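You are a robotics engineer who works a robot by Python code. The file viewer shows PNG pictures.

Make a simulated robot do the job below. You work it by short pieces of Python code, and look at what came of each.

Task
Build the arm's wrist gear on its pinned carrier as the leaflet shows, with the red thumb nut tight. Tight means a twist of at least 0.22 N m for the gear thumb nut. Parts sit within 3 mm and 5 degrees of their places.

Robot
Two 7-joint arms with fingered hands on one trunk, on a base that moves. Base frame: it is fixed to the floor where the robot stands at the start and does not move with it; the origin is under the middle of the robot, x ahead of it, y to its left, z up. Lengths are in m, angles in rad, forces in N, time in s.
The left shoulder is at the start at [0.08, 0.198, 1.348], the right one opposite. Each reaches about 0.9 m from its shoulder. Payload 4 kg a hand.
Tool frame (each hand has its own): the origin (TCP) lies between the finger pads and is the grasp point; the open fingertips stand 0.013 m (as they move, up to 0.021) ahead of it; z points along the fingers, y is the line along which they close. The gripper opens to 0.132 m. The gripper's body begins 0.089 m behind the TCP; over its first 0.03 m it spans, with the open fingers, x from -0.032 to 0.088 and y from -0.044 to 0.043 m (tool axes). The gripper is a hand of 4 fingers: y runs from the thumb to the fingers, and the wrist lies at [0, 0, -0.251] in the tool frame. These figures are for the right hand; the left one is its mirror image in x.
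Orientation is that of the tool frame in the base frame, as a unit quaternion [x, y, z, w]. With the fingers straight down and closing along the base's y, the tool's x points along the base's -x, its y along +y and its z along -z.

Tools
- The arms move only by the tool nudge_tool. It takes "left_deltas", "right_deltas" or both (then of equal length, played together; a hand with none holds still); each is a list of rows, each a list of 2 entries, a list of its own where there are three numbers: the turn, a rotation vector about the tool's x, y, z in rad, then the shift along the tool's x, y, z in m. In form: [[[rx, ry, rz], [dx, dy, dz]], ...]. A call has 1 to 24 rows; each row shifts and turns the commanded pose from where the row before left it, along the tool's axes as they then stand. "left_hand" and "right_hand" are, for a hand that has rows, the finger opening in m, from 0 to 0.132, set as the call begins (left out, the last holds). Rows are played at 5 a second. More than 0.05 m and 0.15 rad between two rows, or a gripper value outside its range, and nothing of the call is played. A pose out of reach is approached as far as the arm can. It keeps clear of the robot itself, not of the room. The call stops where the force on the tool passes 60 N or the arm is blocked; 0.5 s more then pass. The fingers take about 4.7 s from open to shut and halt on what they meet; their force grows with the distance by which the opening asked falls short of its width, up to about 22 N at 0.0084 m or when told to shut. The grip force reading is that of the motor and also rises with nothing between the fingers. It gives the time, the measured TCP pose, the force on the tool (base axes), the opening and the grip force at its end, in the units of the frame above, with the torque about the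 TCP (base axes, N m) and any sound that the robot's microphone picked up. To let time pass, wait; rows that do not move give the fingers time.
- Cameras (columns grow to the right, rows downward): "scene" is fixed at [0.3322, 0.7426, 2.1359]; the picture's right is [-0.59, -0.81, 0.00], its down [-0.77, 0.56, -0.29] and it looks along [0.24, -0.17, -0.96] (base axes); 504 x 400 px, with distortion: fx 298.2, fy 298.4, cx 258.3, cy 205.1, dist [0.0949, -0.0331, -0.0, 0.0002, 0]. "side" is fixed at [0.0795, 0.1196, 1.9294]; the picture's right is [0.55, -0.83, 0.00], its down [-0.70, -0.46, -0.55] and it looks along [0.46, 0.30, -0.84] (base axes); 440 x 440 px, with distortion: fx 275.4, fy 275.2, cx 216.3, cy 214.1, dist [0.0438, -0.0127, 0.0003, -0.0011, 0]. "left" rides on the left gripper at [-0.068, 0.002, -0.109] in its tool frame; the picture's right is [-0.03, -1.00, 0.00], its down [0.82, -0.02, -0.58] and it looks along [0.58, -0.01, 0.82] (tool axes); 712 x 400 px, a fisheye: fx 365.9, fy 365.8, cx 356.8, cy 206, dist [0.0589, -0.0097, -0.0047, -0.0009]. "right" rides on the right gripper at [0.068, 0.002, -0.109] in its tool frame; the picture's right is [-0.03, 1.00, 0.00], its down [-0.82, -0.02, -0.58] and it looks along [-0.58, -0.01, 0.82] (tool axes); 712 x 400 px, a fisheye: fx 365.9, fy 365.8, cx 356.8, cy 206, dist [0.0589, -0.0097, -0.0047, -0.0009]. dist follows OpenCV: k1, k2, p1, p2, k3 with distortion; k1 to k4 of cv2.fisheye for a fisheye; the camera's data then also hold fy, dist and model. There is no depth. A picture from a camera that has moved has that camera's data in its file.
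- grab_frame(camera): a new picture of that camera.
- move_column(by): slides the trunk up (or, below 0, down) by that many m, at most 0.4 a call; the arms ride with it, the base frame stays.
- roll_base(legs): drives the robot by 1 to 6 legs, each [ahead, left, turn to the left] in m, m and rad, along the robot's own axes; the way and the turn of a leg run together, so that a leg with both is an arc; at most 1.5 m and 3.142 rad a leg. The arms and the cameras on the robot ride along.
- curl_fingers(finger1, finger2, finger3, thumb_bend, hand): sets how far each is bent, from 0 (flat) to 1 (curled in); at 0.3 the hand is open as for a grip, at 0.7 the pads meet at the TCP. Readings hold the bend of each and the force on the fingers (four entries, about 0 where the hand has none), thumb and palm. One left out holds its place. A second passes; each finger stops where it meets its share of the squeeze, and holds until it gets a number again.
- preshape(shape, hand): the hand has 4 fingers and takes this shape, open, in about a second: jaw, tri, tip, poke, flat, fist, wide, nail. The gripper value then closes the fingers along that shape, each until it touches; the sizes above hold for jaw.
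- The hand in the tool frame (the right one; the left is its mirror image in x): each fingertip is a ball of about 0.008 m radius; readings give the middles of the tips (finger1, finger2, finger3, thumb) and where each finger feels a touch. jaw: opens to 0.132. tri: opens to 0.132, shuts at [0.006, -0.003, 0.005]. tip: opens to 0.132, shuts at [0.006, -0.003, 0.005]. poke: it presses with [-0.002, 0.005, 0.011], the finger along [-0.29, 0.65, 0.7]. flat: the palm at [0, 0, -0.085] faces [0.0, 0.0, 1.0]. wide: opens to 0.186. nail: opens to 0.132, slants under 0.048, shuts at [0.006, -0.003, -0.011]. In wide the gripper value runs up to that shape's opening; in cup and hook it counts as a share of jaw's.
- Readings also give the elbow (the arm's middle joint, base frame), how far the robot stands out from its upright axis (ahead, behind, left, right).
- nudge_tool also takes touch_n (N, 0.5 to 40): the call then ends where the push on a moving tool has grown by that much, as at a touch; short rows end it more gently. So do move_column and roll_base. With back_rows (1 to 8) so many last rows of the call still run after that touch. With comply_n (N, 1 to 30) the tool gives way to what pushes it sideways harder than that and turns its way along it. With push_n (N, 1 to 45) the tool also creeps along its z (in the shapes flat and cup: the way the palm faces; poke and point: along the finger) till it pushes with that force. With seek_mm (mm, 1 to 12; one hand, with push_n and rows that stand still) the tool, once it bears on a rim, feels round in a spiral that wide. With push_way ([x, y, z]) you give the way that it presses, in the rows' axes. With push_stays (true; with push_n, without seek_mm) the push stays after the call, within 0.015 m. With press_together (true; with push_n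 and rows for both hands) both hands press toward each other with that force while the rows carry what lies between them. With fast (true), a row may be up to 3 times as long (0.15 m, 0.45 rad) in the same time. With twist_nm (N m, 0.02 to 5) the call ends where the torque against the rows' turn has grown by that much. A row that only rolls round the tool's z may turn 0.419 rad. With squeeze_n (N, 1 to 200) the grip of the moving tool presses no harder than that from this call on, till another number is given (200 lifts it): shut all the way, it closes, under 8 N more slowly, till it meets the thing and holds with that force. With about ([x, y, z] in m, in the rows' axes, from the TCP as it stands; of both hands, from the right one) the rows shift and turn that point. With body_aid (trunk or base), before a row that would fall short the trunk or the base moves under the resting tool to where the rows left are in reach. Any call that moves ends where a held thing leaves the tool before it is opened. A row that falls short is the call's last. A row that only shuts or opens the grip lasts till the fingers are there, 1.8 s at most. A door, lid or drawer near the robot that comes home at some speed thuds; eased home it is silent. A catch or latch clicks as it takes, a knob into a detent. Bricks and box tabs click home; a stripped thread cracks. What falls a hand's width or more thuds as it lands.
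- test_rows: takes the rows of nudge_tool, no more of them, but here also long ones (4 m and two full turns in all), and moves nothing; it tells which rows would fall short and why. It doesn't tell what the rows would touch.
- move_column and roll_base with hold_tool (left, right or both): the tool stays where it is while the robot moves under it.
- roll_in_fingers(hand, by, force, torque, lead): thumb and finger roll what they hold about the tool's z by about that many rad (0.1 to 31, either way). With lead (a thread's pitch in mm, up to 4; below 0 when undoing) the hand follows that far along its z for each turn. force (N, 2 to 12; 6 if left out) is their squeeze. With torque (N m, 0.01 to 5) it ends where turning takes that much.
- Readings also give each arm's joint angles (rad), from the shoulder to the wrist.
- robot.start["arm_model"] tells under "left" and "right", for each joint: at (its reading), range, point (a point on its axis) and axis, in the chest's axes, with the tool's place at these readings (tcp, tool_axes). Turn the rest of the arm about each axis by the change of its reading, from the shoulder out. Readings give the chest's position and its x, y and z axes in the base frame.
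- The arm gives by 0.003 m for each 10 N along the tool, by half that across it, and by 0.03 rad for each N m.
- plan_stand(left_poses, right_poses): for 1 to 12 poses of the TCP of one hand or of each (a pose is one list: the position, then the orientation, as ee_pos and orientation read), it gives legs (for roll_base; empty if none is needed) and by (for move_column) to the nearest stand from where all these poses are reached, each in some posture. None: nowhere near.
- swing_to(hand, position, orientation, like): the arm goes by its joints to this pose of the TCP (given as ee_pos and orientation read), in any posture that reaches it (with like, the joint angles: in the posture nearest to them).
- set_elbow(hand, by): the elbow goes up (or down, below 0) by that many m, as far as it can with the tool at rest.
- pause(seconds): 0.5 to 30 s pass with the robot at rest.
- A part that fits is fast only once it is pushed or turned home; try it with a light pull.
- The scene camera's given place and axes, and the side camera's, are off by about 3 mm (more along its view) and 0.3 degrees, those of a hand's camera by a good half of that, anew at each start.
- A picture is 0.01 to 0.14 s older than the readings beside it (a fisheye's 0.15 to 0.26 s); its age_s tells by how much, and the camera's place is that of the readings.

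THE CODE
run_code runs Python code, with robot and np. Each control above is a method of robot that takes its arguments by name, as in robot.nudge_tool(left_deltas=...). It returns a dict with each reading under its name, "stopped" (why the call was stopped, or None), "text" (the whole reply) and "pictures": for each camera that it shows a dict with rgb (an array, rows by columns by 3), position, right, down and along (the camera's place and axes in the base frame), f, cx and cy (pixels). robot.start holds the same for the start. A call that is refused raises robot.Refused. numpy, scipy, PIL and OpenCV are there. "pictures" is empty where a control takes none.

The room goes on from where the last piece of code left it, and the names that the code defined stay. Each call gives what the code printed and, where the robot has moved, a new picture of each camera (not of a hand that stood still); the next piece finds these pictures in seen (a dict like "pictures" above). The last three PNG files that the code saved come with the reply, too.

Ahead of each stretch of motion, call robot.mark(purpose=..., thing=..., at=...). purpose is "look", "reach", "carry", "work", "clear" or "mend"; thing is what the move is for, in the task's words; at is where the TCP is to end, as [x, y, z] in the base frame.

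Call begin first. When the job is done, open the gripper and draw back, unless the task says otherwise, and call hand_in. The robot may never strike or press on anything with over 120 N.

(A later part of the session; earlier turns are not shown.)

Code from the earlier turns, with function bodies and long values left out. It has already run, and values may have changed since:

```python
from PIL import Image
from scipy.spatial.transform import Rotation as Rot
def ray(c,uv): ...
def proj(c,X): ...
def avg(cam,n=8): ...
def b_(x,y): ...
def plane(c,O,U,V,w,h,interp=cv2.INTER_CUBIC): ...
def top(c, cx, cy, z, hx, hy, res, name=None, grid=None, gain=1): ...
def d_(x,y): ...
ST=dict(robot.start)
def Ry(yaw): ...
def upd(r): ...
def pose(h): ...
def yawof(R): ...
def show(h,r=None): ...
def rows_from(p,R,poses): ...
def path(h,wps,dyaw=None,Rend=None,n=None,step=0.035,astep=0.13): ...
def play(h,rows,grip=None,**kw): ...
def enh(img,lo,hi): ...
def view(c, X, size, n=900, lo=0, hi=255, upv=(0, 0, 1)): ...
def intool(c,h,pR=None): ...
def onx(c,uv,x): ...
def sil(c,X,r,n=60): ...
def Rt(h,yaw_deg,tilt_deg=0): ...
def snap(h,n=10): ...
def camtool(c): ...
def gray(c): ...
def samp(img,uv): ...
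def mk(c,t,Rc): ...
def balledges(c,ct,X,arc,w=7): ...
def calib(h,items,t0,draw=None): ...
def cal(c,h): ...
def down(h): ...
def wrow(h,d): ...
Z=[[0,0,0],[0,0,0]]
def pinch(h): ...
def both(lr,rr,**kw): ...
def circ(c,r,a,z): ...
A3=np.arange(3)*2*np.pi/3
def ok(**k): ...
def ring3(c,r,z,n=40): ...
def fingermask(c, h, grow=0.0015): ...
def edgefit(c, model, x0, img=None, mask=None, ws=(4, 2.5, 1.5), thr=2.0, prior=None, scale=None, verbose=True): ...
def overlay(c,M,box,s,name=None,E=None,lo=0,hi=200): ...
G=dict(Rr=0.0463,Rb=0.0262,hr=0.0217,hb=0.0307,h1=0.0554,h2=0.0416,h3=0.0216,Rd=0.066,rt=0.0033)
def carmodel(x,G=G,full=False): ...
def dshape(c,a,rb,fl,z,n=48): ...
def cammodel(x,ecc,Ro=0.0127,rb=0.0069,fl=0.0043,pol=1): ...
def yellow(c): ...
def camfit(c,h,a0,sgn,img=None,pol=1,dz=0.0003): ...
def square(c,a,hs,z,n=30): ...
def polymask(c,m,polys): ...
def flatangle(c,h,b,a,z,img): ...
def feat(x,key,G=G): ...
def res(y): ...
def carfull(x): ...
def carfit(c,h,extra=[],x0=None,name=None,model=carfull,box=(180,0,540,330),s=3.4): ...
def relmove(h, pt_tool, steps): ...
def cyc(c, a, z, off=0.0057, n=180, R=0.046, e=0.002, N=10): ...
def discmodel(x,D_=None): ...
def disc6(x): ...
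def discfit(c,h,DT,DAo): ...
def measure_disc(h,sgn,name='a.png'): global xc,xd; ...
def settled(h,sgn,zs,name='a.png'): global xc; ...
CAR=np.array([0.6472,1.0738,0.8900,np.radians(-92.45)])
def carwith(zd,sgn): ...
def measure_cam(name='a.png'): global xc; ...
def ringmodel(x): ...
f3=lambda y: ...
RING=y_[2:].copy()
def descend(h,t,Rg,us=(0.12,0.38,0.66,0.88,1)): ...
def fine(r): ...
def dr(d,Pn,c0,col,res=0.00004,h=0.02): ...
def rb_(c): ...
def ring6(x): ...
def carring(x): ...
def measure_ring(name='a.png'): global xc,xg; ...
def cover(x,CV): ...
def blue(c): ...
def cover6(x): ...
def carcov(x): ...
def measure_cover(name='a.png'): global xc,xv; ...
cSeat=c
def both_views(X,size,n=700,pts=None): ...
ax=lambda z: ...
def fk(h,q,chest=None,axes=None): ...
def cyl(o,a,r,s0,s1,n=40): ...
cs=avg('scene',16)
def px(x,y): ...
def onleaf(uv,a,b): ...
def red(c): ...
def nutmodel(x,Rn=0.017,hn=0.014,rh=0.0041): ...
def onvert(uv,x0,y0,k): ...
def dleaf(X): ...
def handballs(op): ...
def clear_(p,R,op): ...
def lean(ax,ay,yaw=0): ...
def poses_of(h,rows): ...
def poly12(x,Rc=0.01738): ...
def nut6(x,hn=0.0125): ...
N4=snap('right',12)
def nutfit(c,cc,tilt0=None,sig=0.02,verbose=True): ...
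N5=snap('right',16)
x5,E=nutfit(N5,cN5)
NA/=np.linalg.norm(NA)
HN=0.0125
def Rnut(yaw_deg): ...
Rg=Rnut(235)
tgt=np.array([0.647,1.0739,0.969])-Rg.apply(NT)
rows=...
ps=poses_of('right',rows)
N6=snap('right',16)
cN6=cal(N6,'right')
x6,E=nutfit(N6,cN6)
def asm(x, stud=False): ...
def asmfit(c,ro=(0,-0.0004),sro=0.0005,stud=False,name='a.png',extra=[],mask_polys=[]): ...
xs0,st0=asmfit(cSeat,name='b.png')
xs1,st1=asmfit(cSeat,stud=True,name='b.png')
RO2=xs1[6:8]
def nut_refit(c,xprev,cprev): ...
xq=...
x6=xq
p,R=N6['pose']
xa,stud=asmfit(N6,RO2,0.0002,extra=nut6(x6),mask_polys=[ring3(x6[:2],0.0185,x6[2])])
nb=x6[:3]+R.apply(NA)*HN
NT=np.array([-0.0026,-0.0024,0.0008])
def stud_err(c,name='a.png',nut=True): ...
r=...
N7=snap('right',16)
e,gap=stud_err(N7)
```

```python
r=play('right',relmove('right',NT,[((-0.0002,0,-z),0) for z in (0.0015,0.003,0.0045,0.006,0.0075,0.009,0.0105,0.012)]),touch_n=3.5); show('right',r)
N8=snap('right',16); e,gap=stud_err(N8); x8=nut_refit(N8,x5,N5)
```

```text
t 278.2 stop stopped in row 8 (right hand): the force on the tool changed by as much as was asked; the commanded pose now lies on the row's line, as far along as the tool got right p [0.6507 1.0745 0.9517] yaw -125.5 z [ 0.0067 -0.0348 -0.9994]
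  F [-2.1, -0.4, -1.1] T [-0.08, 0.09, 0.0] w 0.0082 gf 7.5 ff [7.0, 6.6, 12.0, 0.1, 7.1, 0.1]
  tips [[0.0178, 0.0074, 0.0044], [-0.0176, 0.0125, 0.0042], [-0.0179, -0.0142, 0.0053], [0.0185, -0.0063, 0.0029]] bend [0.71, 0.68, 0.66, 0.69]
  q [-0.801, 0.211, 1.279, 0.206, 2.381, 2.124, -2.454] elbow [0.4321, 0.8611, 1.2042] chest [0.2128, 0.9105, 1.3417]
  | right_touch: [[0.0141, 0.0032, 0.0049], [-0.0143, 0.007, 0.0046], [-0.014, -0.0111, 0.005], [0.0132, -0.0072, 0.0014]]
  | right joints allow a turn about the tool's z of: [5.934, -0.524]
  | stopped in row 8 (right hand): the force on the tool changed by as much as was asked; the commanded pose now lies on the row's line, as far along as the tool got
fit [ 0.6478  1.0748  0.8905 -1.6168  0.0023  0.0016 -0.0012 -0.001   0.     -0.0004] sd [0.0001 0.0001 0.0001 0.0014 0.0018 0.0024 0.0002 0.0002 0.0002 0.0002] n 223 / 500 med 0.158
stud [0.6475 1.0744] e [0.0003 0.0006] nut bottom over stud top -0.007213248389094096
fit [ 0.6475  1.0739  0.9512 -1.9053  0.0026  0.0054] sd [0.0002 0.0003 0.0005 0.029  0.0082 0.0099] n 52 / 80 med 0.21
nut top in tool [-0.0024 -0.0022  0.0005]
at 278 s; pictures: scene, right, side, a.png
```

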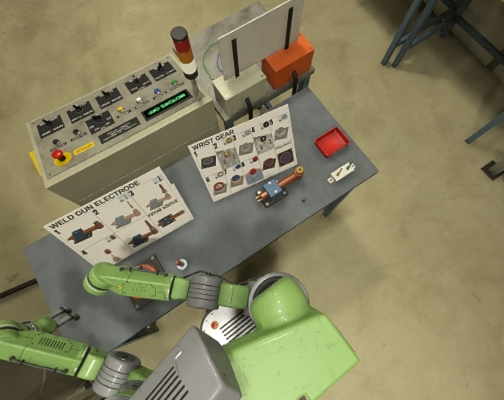

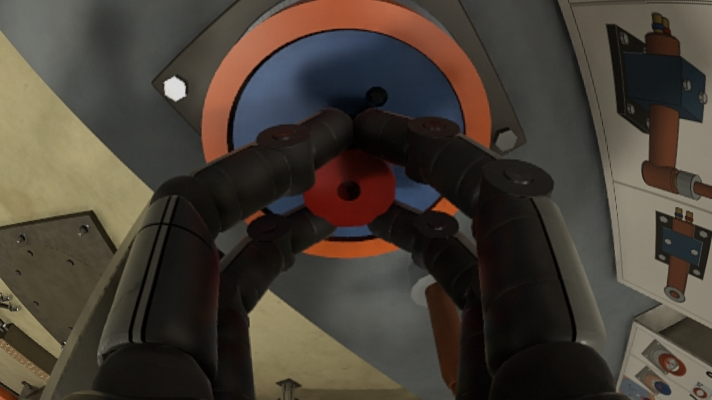

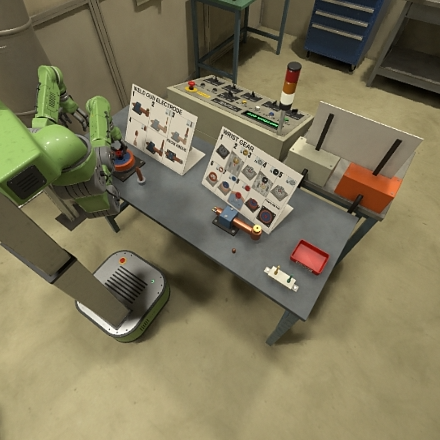

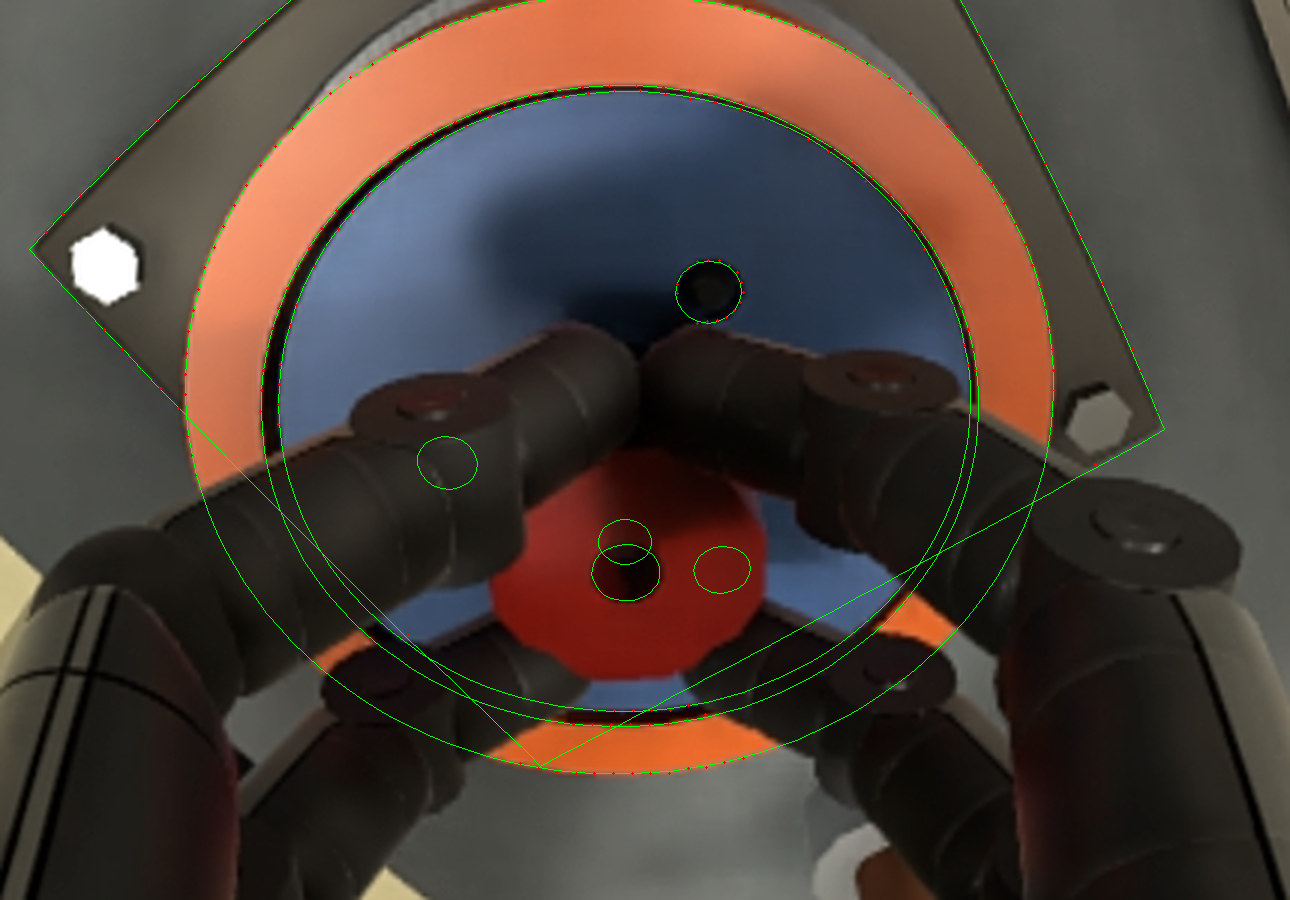

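```python
robot.mark(purpose='work',thing='red thumb nut',at=[0.647,1.074,0.946])
NT=np.array([-0.0025,-0.0022,0.0006]); NA=np.array([0.030,-0.026,1.]);NA/=np.linalg.norm(NA)
def screwrows(ang,n,pt,axis,lead=0.):
    w=np.array(axis)*ang/n; Rq=Rot.from_rotvec(w); d=pt-Rq.apply(pt)+np.array(axis)*lead*ang/n/(2*np.pi)
    return [[w.tolist(),d.tolist()]]*n
axis=np.array(down('right')); print(axis)
r=play('right',screwrows(2.6,18,NT,axis),push_n=3,push_way=axis.tolist(),twist_nm=0.15); show('right',r)
N9=snap('right',12); e,gap=stud_err(N9); x9=nut_refit(N9,x5,N5)
```

```text
[ 0.0245 -0.0256  0.9994]
t 282.2 stop None right p [0.6466 1.0727 0.9506] yaw 86.0 z [-0.0216  0.029  -0.9993]
  F [-1.2, 1.7, 3.7] T [0.04, -0.04, 0.02] w 0.0088 gf 8.5 ff [8.9, 7.6, 14.6, 0.0, 7.9, 0.0]
  tips [[0.0178, 0.0074, 0.0044], [-0.0176, 0.0125, 0.0042], [-0.0175, -0.0139, 0.0033], [0.0185, -0.0063, 0.0029]] bend [0.71, 0.68, 0.67, 0.69]
  q [-0.771, 0.204, 0.932, 0.757, 2.26, 2.412, -0.065] elbow [0.4319, 0.8547, 1.1405] chest [0.212, 0.9124, 1.3413]
  | right_touch: [[0.0151, 0.0032, 0.0041], [-0.0147, 0.0083, 0.0036], [-0.0142, -0.011, 0.0037], [0.0141, -0.0054, 0.0018]]
  | right joints allow a turn about the tool's z of: [3.316, -3.142]
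fit [ 0.6486  1.0735  0.8905 -1.6984  0.003  -0.0042 -0.0006  0.0009  0.     -0.0001] sd [0.0002 0.0004 0.0001 0.0033 0.0016 0.0029 0.0002 0.0004 0.0003 0.0004] n 203 / 500 med 0.197
stud [0.6481 1.0738] e [-0.0008 -0.0013] nut bottom over stud top -0.008105655746093787
fit [ 0.6487  1.0749  0.9509  1.8385 -0.0015 -0.0142] sd [0.0001 0.0003 0.0005 0.0311 0.0079 0.0118] n 53 / 80 med 0.205
nut top in tool [-0.0023 -0.0019 -0.0002]
at 282 s; pictures: scene, right, side, a.png
```

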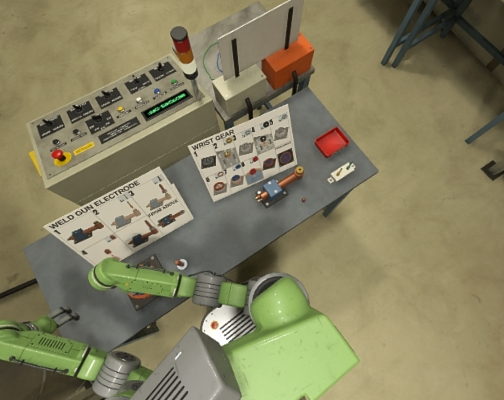

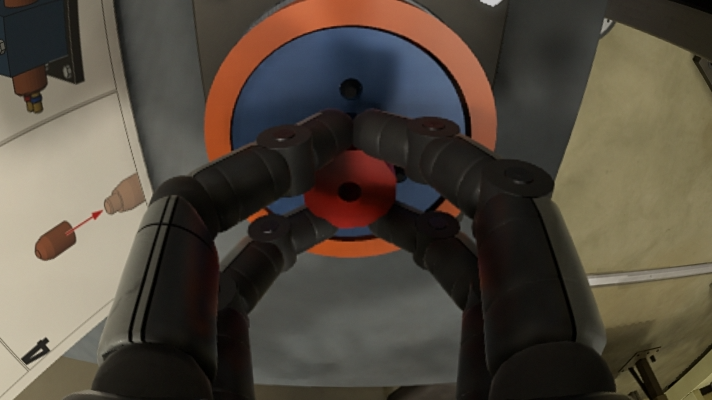

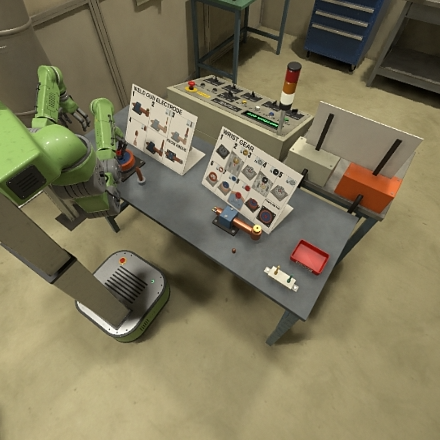

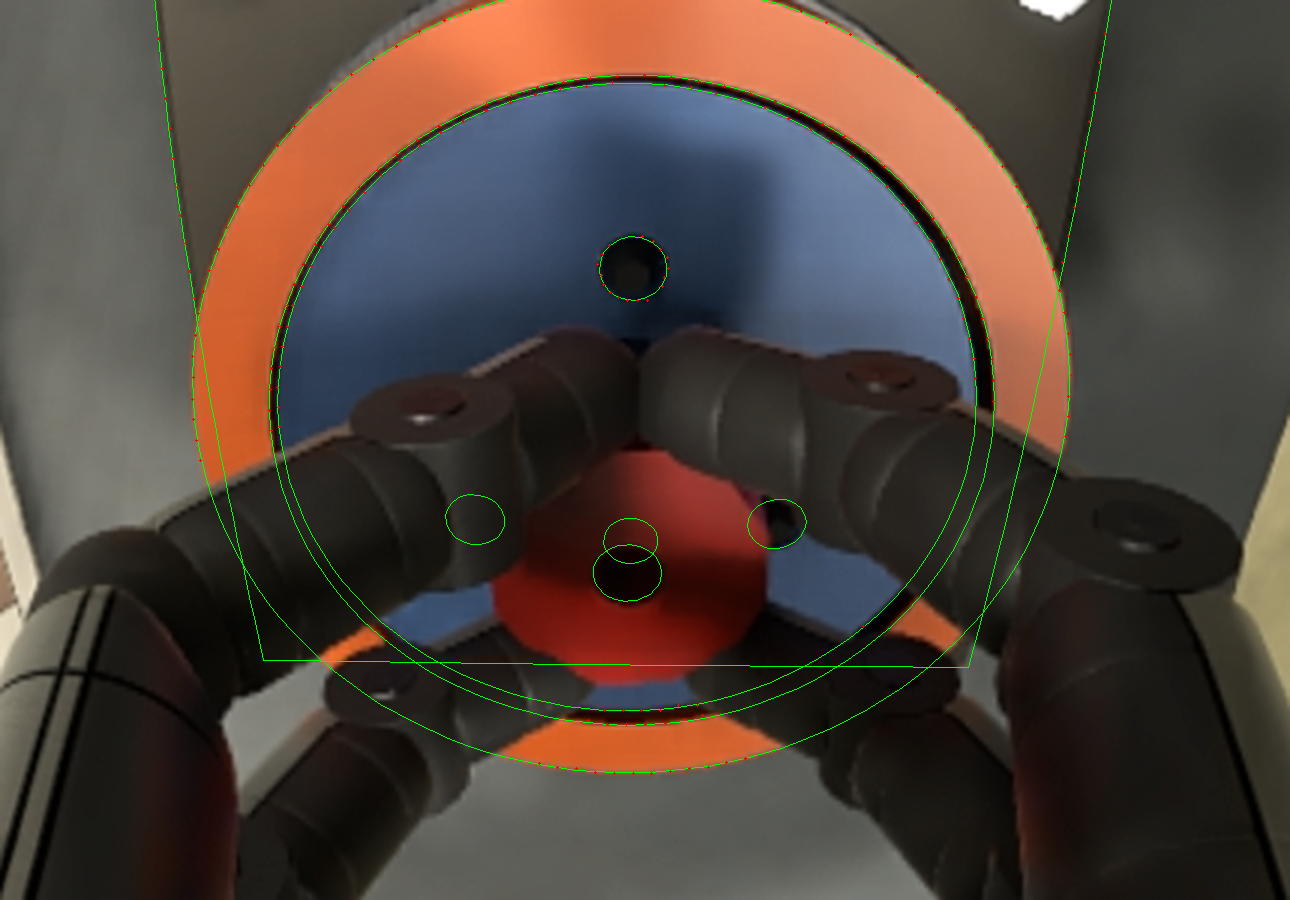

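```python
r=robot.grab_frame(camera='right'); print(r['text'][:600]); print({k:v for k,v in r['pictures']['right'].items() if k!='rgb'})
N9b=snap('right',12); e,gap=stud_err(N9b)
cs2=avg('scene',12)
a=top(cs,0.647,1.074,0.871,0.13,0.13,0.0004,grid=0.02,gain=1.6); b=top(cs2,0.647,1.074,0.871,0.13,0.13,0.0004,grid=0.02,gain=1.6)
Image.fromarray(np.hstack([np.array(a),np.array(b)])).save('b.png')
```

```text
taken
{'position': array([0.6413, 1.0031, 1.0592]), 'right': array([-0.9952,  0.0951,  0.0246]), 'down': array([0.0908, 0.7961, 0.5983]), 'along': array([ 0.0374,  0.5977, -0.8008]), 'f': 365.9, 'cx': 356.8, 'cy': 206.0, 'fy': 365.8, 'dist': array([ 0.0589, -0.0097, -0.0047, -0.0009]), 'model': 'fisheye', 'age_s': 0.229}
fit [ 0.6485  1.0735  0.8905 -1.6964  0.003  -0.0041 -0.0006  0.0009  0.0001 -0.0001] sd [0.0002 0.0004 0.0001 0.0035 0.0016 0.0029 0.0002 0.0004 0.0003 0.0004] n 204 / 500 med 0.205
stud [0.6481 1.0738] e [-0.0008 -0.0013] nut bottom over stud top -0.00811235410800537
at 282 s; pictures: a.png, b.png
```

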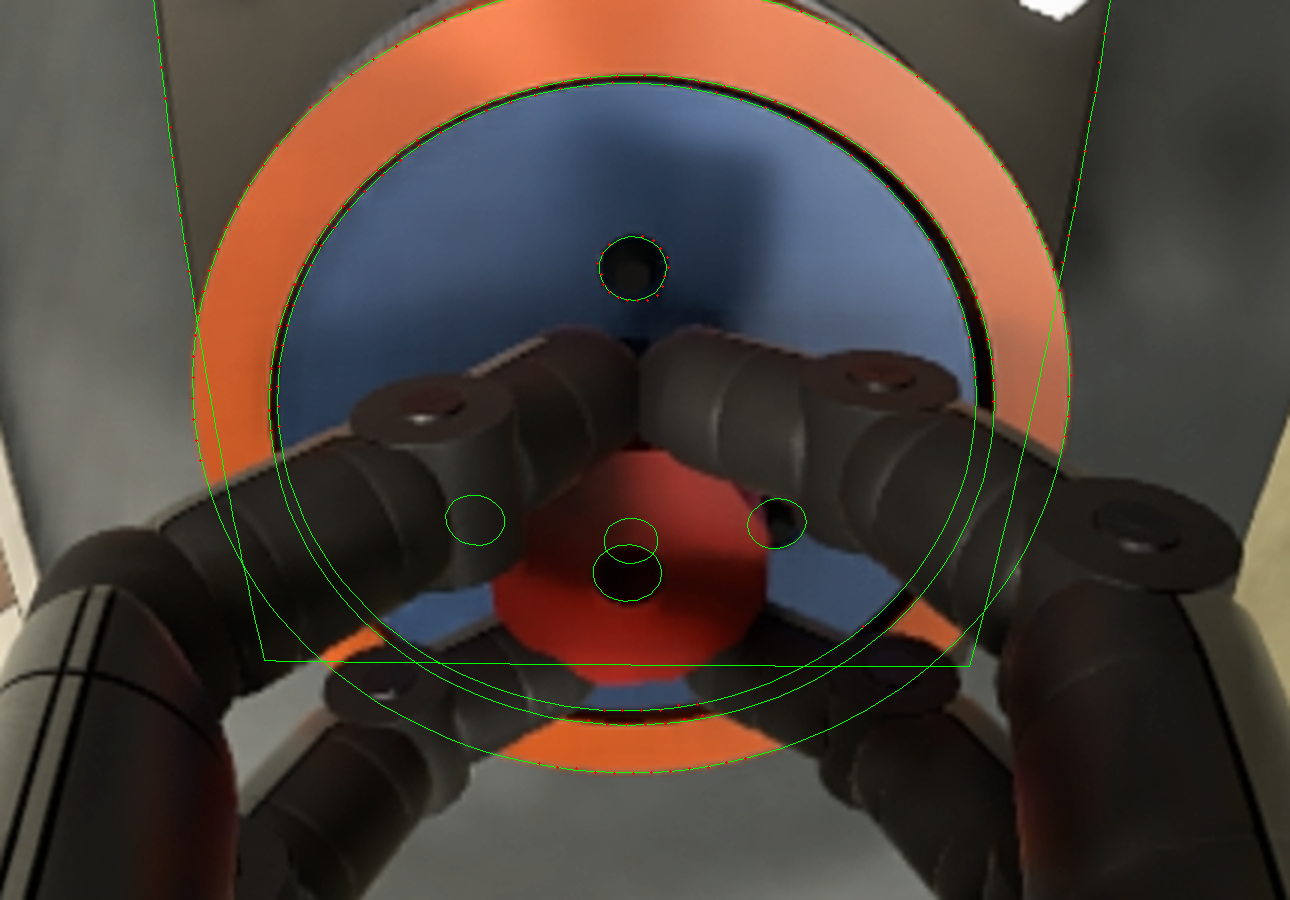

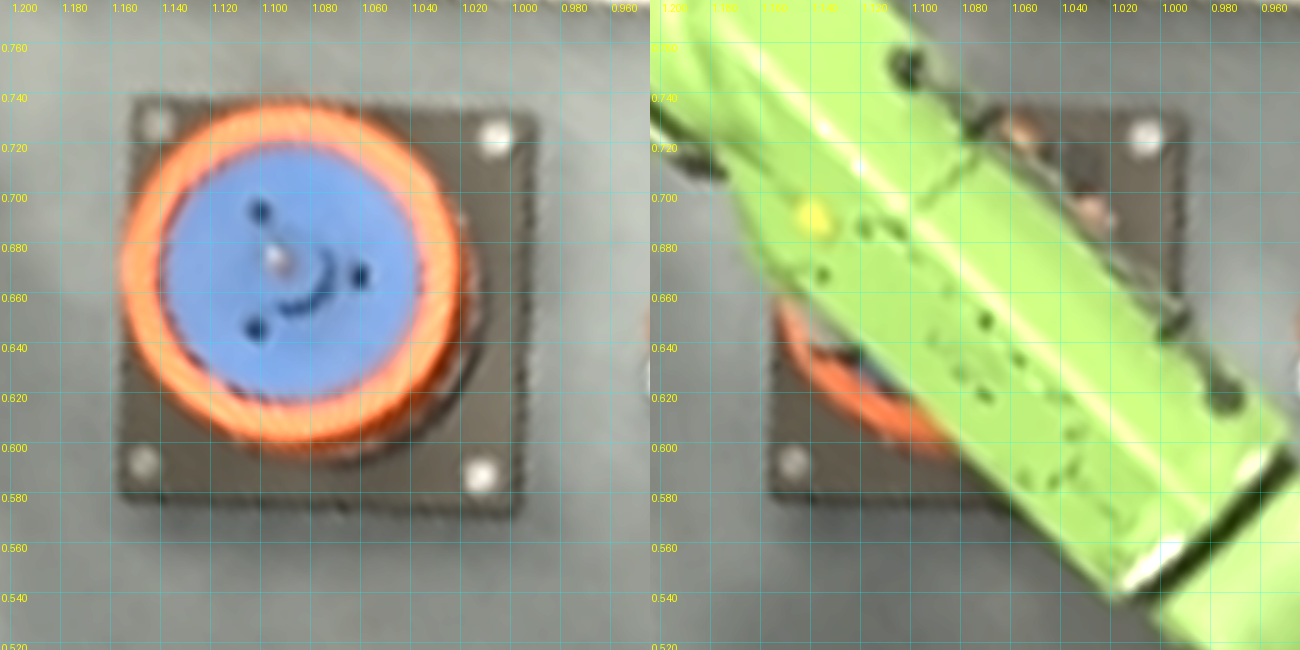

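```python
NT=np.array([-0.0023,-0.0020,0.0002])
axis=np.array(down('right'))
r=play('right',screwrows(2.9,20,NT,axis),push_n=3,push_way=axis.tolist(),twist_nm=0.15); show('right',r)
N10=snap('right',12); e,gap=stud_err(N10); x10=nut_refit(N10,x5,N5)
```

```text
t 286.7 stop None right p [0.6491 1.0767 0.9501] yaw -80.6 z [ 0.0253 -0.032  -0.9992]
  F [-1.0, -2.9, 2.6] T [-0.05, 0.02, 0.02] w 0.0093 gf 9.2 ff [8.8, 6.7, 15.0, 0.1, 8.1, 0.0]
  tips [[0.0178, 0.0074, 0.0044], [-0.0176, 0.0125, 0.0042], [-0.0175, -0.0139, 0.0033], [0.0185, -0.0063, 0.0029]] bend [0.71, 0.68, 0.67, 0.68]
  q [-0.81, 0.435, 0.398, 1.182, 1.936, 2.712, 2.609] elbow [0.44, 0.8698, 1.1023] chest [0.2132, 0.9109, 1.3443]
  | right_touch: [[0.0156, 0.0027, 0.0046], [-0.0158, 0.0078, 0.0038], [-0.0139, -0.0105, 0.0038], [0.0137, -0.0064, 0.0029]]
  | right joints allow a turn about the tool's z of: [0.524, -6.109]
fit [ 0.6467  1.0744  0.8904 -1.6522 -0.0039  0.0056 -0.0008 -0.0007 -0.     -0.0001] sd [0.0002 0.0003 0.0001 0.0036 0.0017 0.0025 0.0002 0.0003 0.0002 0.0003] n 201 / 500 med 0.193
stud [0.6467 1.0745] e [-0.0007  0.0005] nut bottom over stud top -0.008133287319232463
fit [ 0.6471  1.0738  0.95   -1.0755 -0.0078  0.004 ] sd [0.0001 0.0003 0.0004 0.0301 0.008  0.0096] n 51 / 80 med 0.184
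nut top in tool [-0.0026 -0.0024  0.0001]
at 287 s; pictures: scene, right, side, a.png
```

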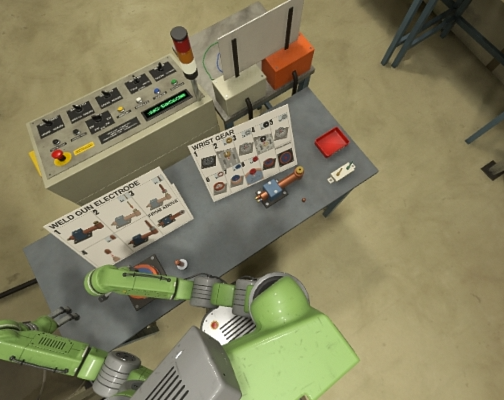

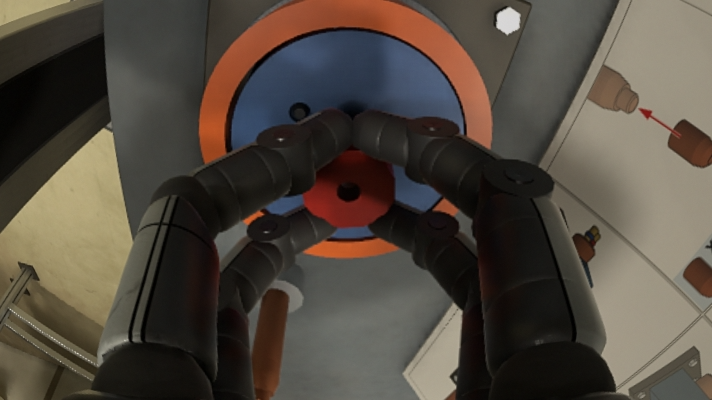

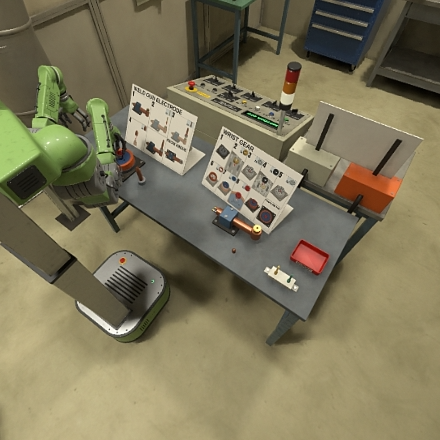

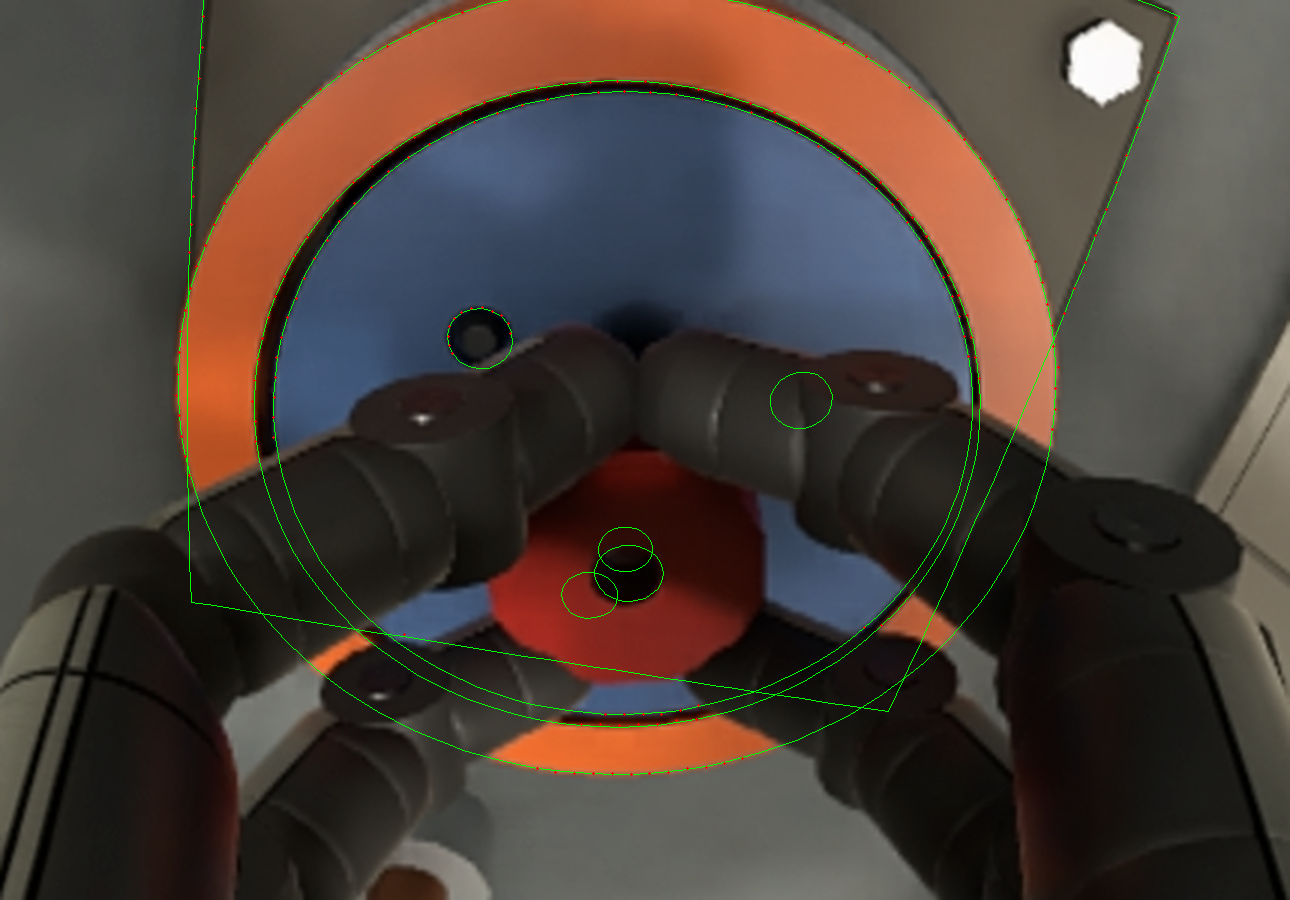

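```python
p,R=pose('right'); d=R.apply([-0.0025,-0.0023,0.0001])+np.array([-0.00015,-0.0004,0.0])
r=play('right',[Z],grip=0.03); fine(r)
p,R=pose('right')
roll=lambda a,n,lead=0:[[[0,0,a/n],[0,0,lead*a/n/(2*np.pi)]]]*n
rows=rows_from(p,R,[(p+d,Ry(yawof(R)+0.13))])+roll(-5.4,13)
r=play('right',rows); show('right',r); fine(r)
def nut_free(name='a.png'):
    c=snap('right',12); cc=cal(c,'right'); p,R=c['pose']; best=None; fm=fingermask(c,'right',-0.0003)
    for a in np.radians([0,10,20]):
        x,E=edgefit(cc,lambda y:nut6(np.r_[y,0,0]),np.r_[p,a],img=red(c),mask=fm,ws=(6,3,2,1.5),verbose=False)
        uv=proj(cc,np.vstack([q[0] for q in nut6(np.r_[x,0,0])])); sc=np.minimum(np.min(np.linalg.norm(E[:,None]-uv[None],axis=2),1),0.8).mean()-0.003*len(E)
        if best is None or sc<best[0]: best=(sc,x)
    x=best[1]; xa,stud=asmfit(c,RO2,0.0004,name=name,extra=nut6(np.r_[x,0,0]),mask_polys=[ring3(x[:2],0.0185,x[2]),ring3(x[:2],0.0185,x[2]-0.02)])
    uv=proj(cc,x[:3])[0]; dd=ray(cc,uv)[0]; o=np.array(cc['position']); t=((stud[:2]-o[:2])@dd[:2])/(dd[:2]@dd[:2]); zz=(o+t*dd)[2]
    print('nut-TCP',x[:3]-p,'stud-TCP',stud-p,'nut top over face: by size',x[2]-xa[2],'by ray',zz-xa[2],'angle',np.degrees(x[3]-xa[3])%30); return c,x,xa,stud
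N11,x,xa,stud=nut_free()
```

```text
t 291.1 stop None right p [0.6481 1.0743 0.9498] yaw -123.3 z [ 0.0061  0.0056 -1.    ]
  F [-0.6, 0.2, -0.6] T [0.03, -0.01, -0.01] w 0.0297 gf 0.0 ff [0.1, 0.0, 0.0, 0.0, 0.0, 0.1]
  tips [[0.0181, 0.0235, 0.0055], [-0.018, 0.0235, 0.0062], [-0.0181, -0.0232, 0.0051], [0.0179, -0.0229, 0.0051]] bend [0.61, 0.61, 0.61, 0.61]
  q [-0.787, 0.152, 1.223, 0.387, 2.377, 2.183, -2.536] elbow [0.4296, 0.8504, 1.1789] chest [0.2143, 0.9122, 1.3428]
  | right joints allow a turn about the tool's z of: [5.934, -0.524]
fit [ 0.6471  1.075   0.8904 -1.5154  0.0052 -0.0021 -0.0007 -0.0005  0.0005  0.0001] sd [0.0002 0.0003 0.0001 0.0063 0.002  0.0024 0.0002 0.0003 0.0002 0.0003] n 193 / 500 med 0.172
nut-TCP [-0.0013  0.0001 -0.    ] stud-TCP [-0.0012  0.0004 -0.0043] nut top over face: by size 0.059407699943556214 by ray 0.06001468833498014 angle 4.533731893093446
at 291 s; pictures: scene, right, side, a.png
```

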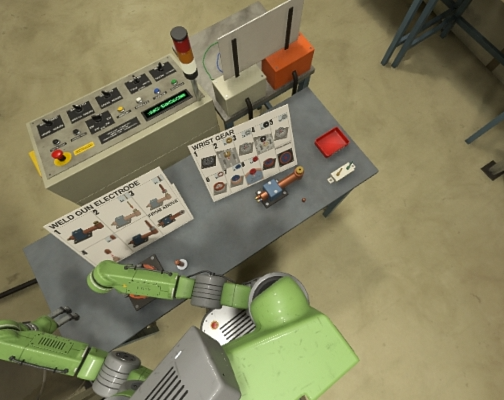

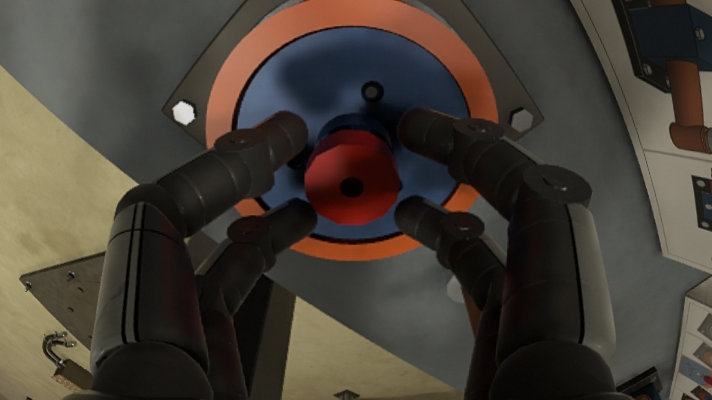

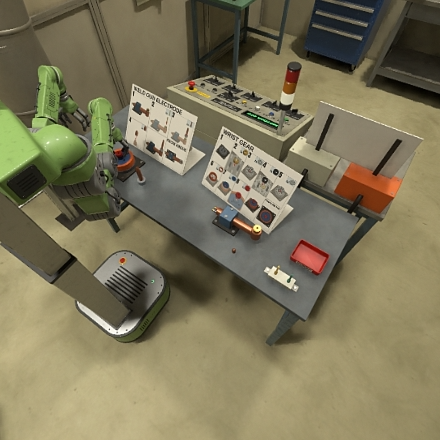

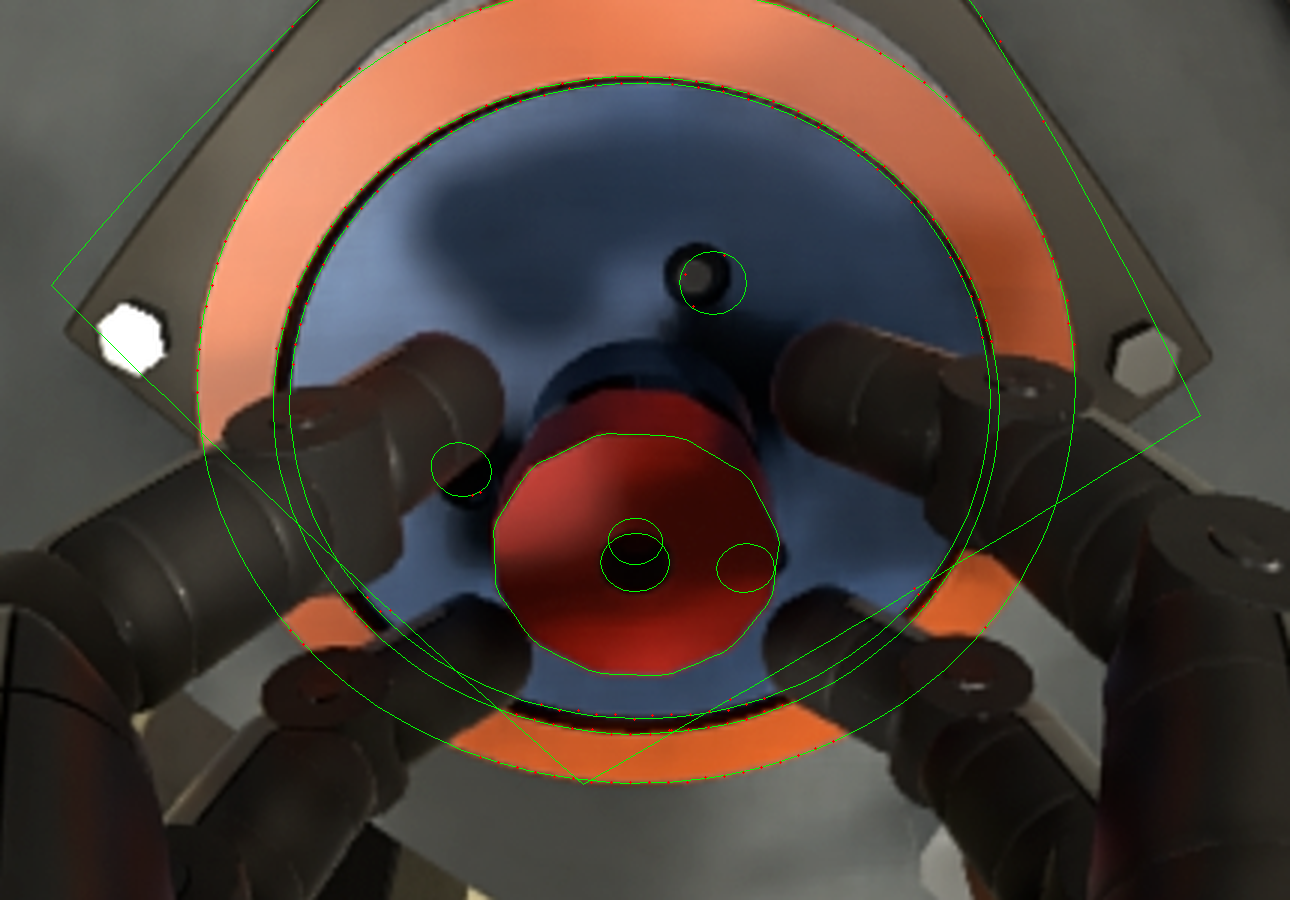

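```python
def rollrows(a,lead=0.):
    n=int(np.ceil((abs(a)-0.55)/0.41)); w=np.r_[0.22,np.full(n,(abs(a)-0.55)/n),0.23,0.10]*np.sign(a)
    return [[[0,0,float(x)],[0,0,float(lead*x/(2*np.pi))]] for x in w]
p,R=pose('right')
R2=R*Rot.from_rotvec(0.6*(R.inv()*Ry(yawof(R))).as_rotvec())
r=play('right',rows_from(p,R,[(p+[-0.0009,0.0002,-0.001],R2)])+[Z],grip=0.0,squeeze_n=9); show('right',r); fine(r)
```

```text
t 292.0 stop None right p [0.6478 1.0735 0.949 ] yaw -123.3 z [-0.0045 -0.0001 -1.    ]
  F [1.5, -0.3, 0.7] T [-0.02, -0.02, 0.05] w 0.0091 gf 0.1 ff [1.2, 1.2, 0.4, 0.0, 1.6, 0.0]
  tips [[0.0182, 0.0139, 0.0064], [-0.0179, 0.0142, 0.0063], [-0.0179, -0.0116, 0.0062], [0.0182, -0.0147, 0.0061]] bend [0.66, 0.66, 0.67, 0.67]
  q [-0.789, 0.159, 1.239, 0.337, 2.393, 2.154, -2.517] elbow [0.4313, 0.853, 1.1883] chest [0.2129, 0.911, 1.3463]
  | right_touch: [[0.0131, 0.0097, 0.0055], [-0.0139, 0.0091, 0.0057], [-0.0129, -0.0081, 0.0064], [0.0138, -0.0093, 0.0054]]
  | right joints allow a turn about the tool's z of: [5.934, -0.524]
at 292 s; pictures: scene, right, side
```

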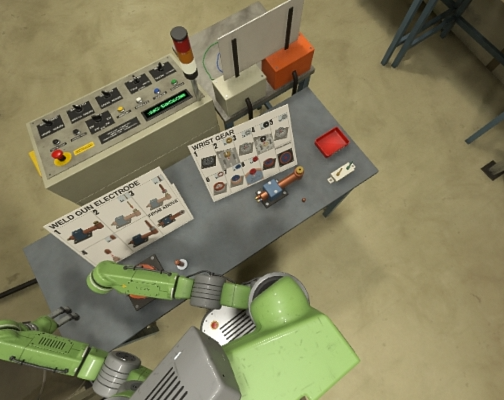

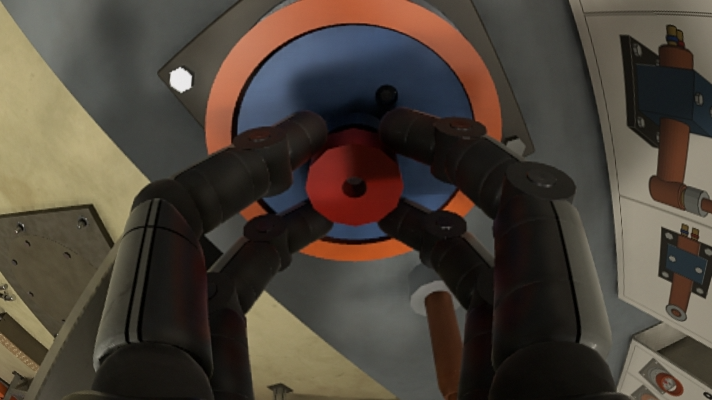

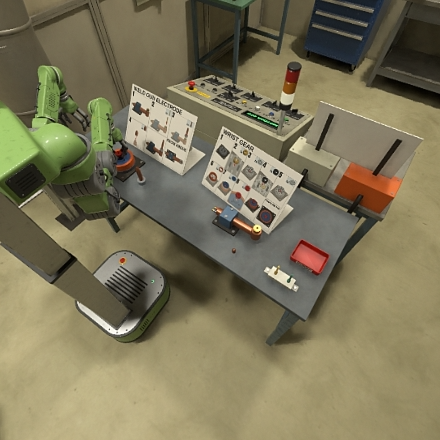

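```python
r=play('right',[Z,Z,Z]+rollrows(5.7),push_n=2.5,twist_nm=0.18); show('right',r)
N12,x,xa,stud=nut_free()
```

```text
t 296.2 stop None right p [0.6477 1.073  0.9482] yaw -90.3 z [ 0.0028 -0.     -1.    ]
  F [0.2, -0.9, 2.9] T [0.0, -0.01, 0.0] w 0.0084 gf 9.1 ff [14.4, 9.9, 9.9, 0.0, 11.3, 0.1]
  tips [[0.0184, 0.0116, 0.0056], [-0.018, 0.0087, 0.0049], [-0.018, -0.0082, 0.0045], [0.0184, -0.0127, 0.005]] bend [0.68, 0.7, 0.7, 0.66]
  q [-0.789, 0.457, 0.291, 1.278, 1.969, 2.726, 2.768] elbow [0.4421, 0.8635, 1.0972] chest [0.2107, 0.9115, 1.3465]
  | right_touch: [[0.0139, 0.0094, 0.0052], [-0.013, 0.0079, 0.0038], [-0.0135, -0.0045, 0.0033], [0.0155, -0.0089, 0.005]]
  | right joints allow a turn about the tool's z of: [0.349, -6.283]
fit [ 0.6476  1.0741  0.8924 -1.6898 -0.0028  0.0061 -0.0009 -0.0006 -0.     -0.0001] sd [0.0002 0.0003 0.0001 0.0042 0.0018 0.0025 0.0002 0.0003 0.0002 0.0003] n 183 / 500 med 0.183
nut-TCP [0.0003 0.0005 0.0027] stud-TCP [ 0.0002  0.0012 -0.0007] nut top over face: by size 0.05854866017434224 by ray 0.059659668422211265 angle 8.866342675233938
at 296 s; pictures: scene, right, side, a.png
```

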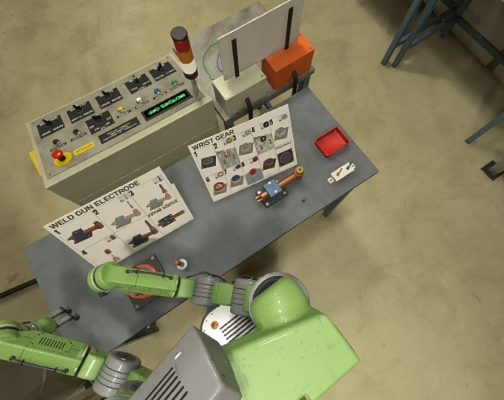

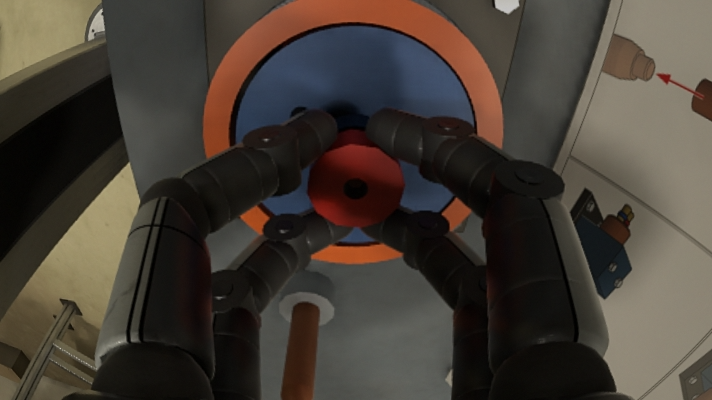

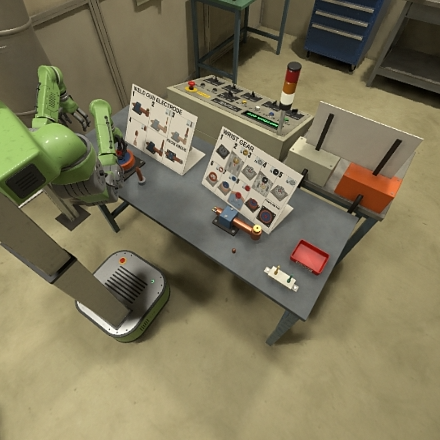

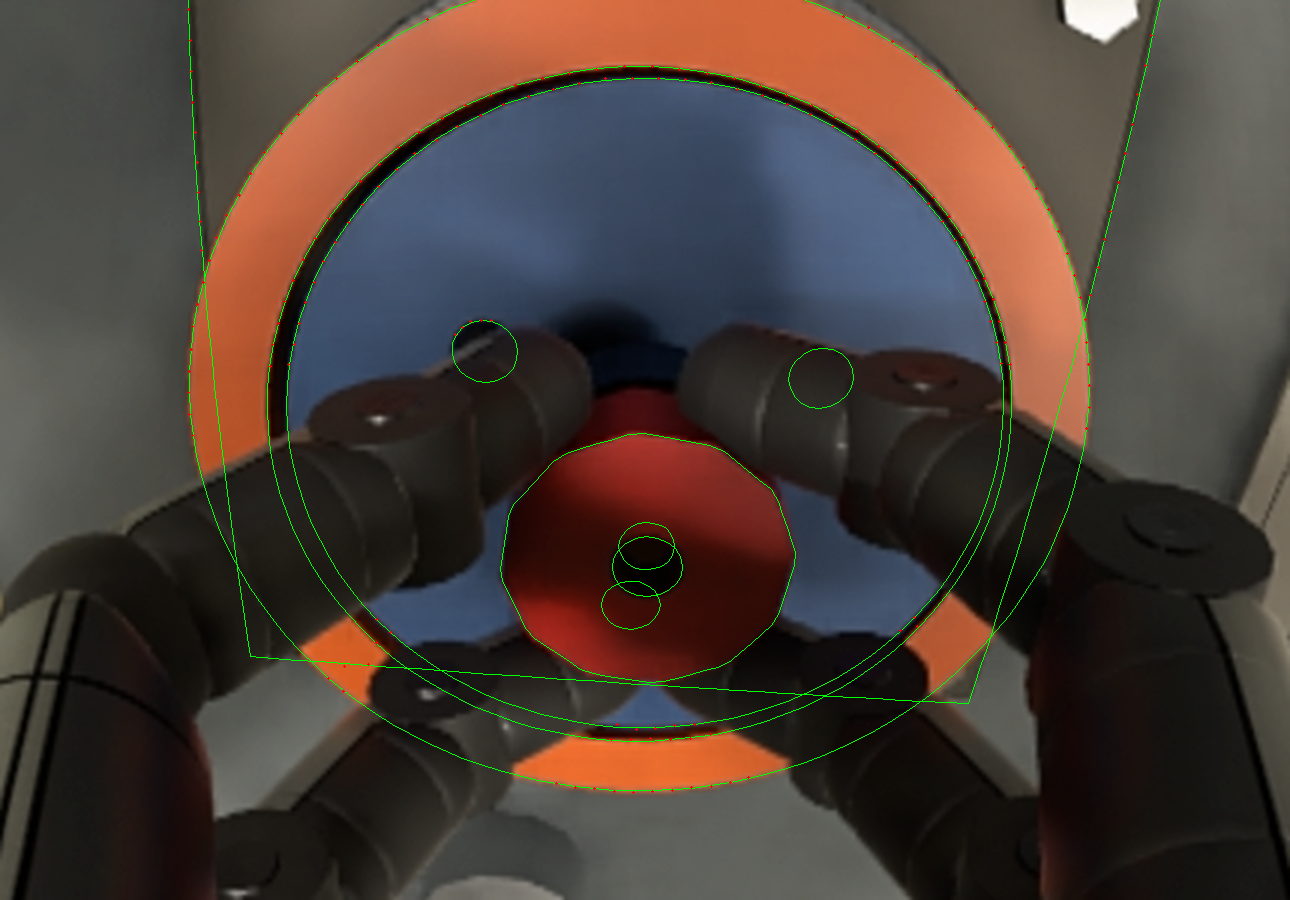

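```python
def rewind(a=5.7,dz=0.0):
    r=play('right',[Z],grip=0.029); fine(r)
    rows=rollrows(-a)
    if dz: rows[-1][1][2]=-dz
    r=play('right',rows); fine(r); return r
def stroke(a=5.7,tw=0.18,sq=9):
    r=play('right',[Z],grip=0.0,squeeze_n=sq); fine(r); print('gripped',ST['t'],ST['right_finger forces'],ST['right_ft_force'],ST['right_ft_torque'])
    r=play('right',rollrows(a),push_n=2.5,twist_nm=tw); show('right',r); return r
r=rewind(dz=0.0008); show('right',r)
N13,x,xa,stud=nut_free('b.png')
assert np.linalg.norm((x[:2]+stud[:2])/2-pose('right')[0][:2])<0.0018
r=stroke()
N14,x,xa,stud=nut_free()
```

```text
t 301.3 stop None right p [0.6478 1.074  0.9472] yaw -123.1 z [-0.0027  0.0008 -1.    ]
  F [-0.8, -0.7, -0.5] T [0.03, 0.02, 0.03] w 0.0295 gf 0.1 ff [0.0, 0.0, 0.0, 0.0, 0.0, 0.0]
  tips [[0.0181, 0.0218, 0.0054], [-0.0184, 0.0226, 0.0052], [-0.0175, -0.023, 0.005], [0.0187, -0.0217, 0.0049]] bend [0.61, 0.61, 0.61, 0.61]
  q [-0.787, 0.159, 1.157, 0.456, 2.358, 2.211, -2.557] elbow [0.4296, 0.8534, 1.1719] chest [0.2133, 0.9121, 1.3476]
  | right joints allow a turn about the tool's z of: [5.934, -0.524]
fit [ 0.6477  1.0758  0.8909 -1.5923  0.0002  0.0054 -0.0013 -0.001  -0.0001 -0.0005] sd [0.0001 0.0001 0.0001 0.0014 0.0017 0.0022 0.0002 0.0002 0.0002 0.0002] n 240 / 500 med 0.174
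nut-TCP [-0.0003  0.001   0.0024] stud-TCP [ 0.0002  0.0018 -0.0011] nut top over face: by size 0.058715737809277746 by ray 0.06014094452437446 angle 6.384869897257303
gripped 303.2 [5.8, 4.3, 6.8, 0.0, 4.5, 0.0] [-1.5, -0.5, 0.3] [0.02, 0.02, -0.02]
t 306.9 stop None right p [0.6477 1.0723 0.9438] yaw -90.2 z [ 0.      0.0028 -1.    ]
  F [-0.9, -2.6, 1.7] T [0.03, 0.0, 0.04] w 0.0105 gf 9.1 ff [12.0, 8.0, 11.1, 0.0, 7.6, 0.0]
  tips [[0.0183, 0.0135, 0.0042], [-0.0176, 0.0095, 0.0039], [-0.018, -0.0084, 0.0052], [0.0187, -0.0123, 0.0042]] bend [0.68, 0.69, 0.7, 0.66]
  q [-0.787, 0.494, 0.204, 1.332, 1.953, 2.745, 2.745] elbow [0.4418, 0.864, 1.0946] chest [0.2112, 0.9102, 1.3464]
  | right_touch: [[0.015, 0.0094, 0.0043], [-0.0141, 0.008, 0.0039], [-0.0138, -0.0046, 0.0058], [0.0162, -0.0077, 0.0039]]
  | right joints allow a turn about the tool's z of: [0.349, -6.283]
fit [ 0.6473  1.0737  0.8899 -1.6451 -0.0027  0.0053 -0.0008 -0.0008  0.      0.    ] sd [0.0002 0.0003 0.0001 0.0066 0.0018 0.0028 0.0003 0.0003 0.0003 0.0003] n 180 / 500 med 0.193
nut-TCP [0.0001 0.0008 0.0036] stud-TCP [-0.0001  0.0015  0.0013] nut top over face: by size 0.05743877837001532 by ray 0.05852976031575052 angle 15.795912646280655
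at 307 s; pictures: scene, side, b.png, a.png
```

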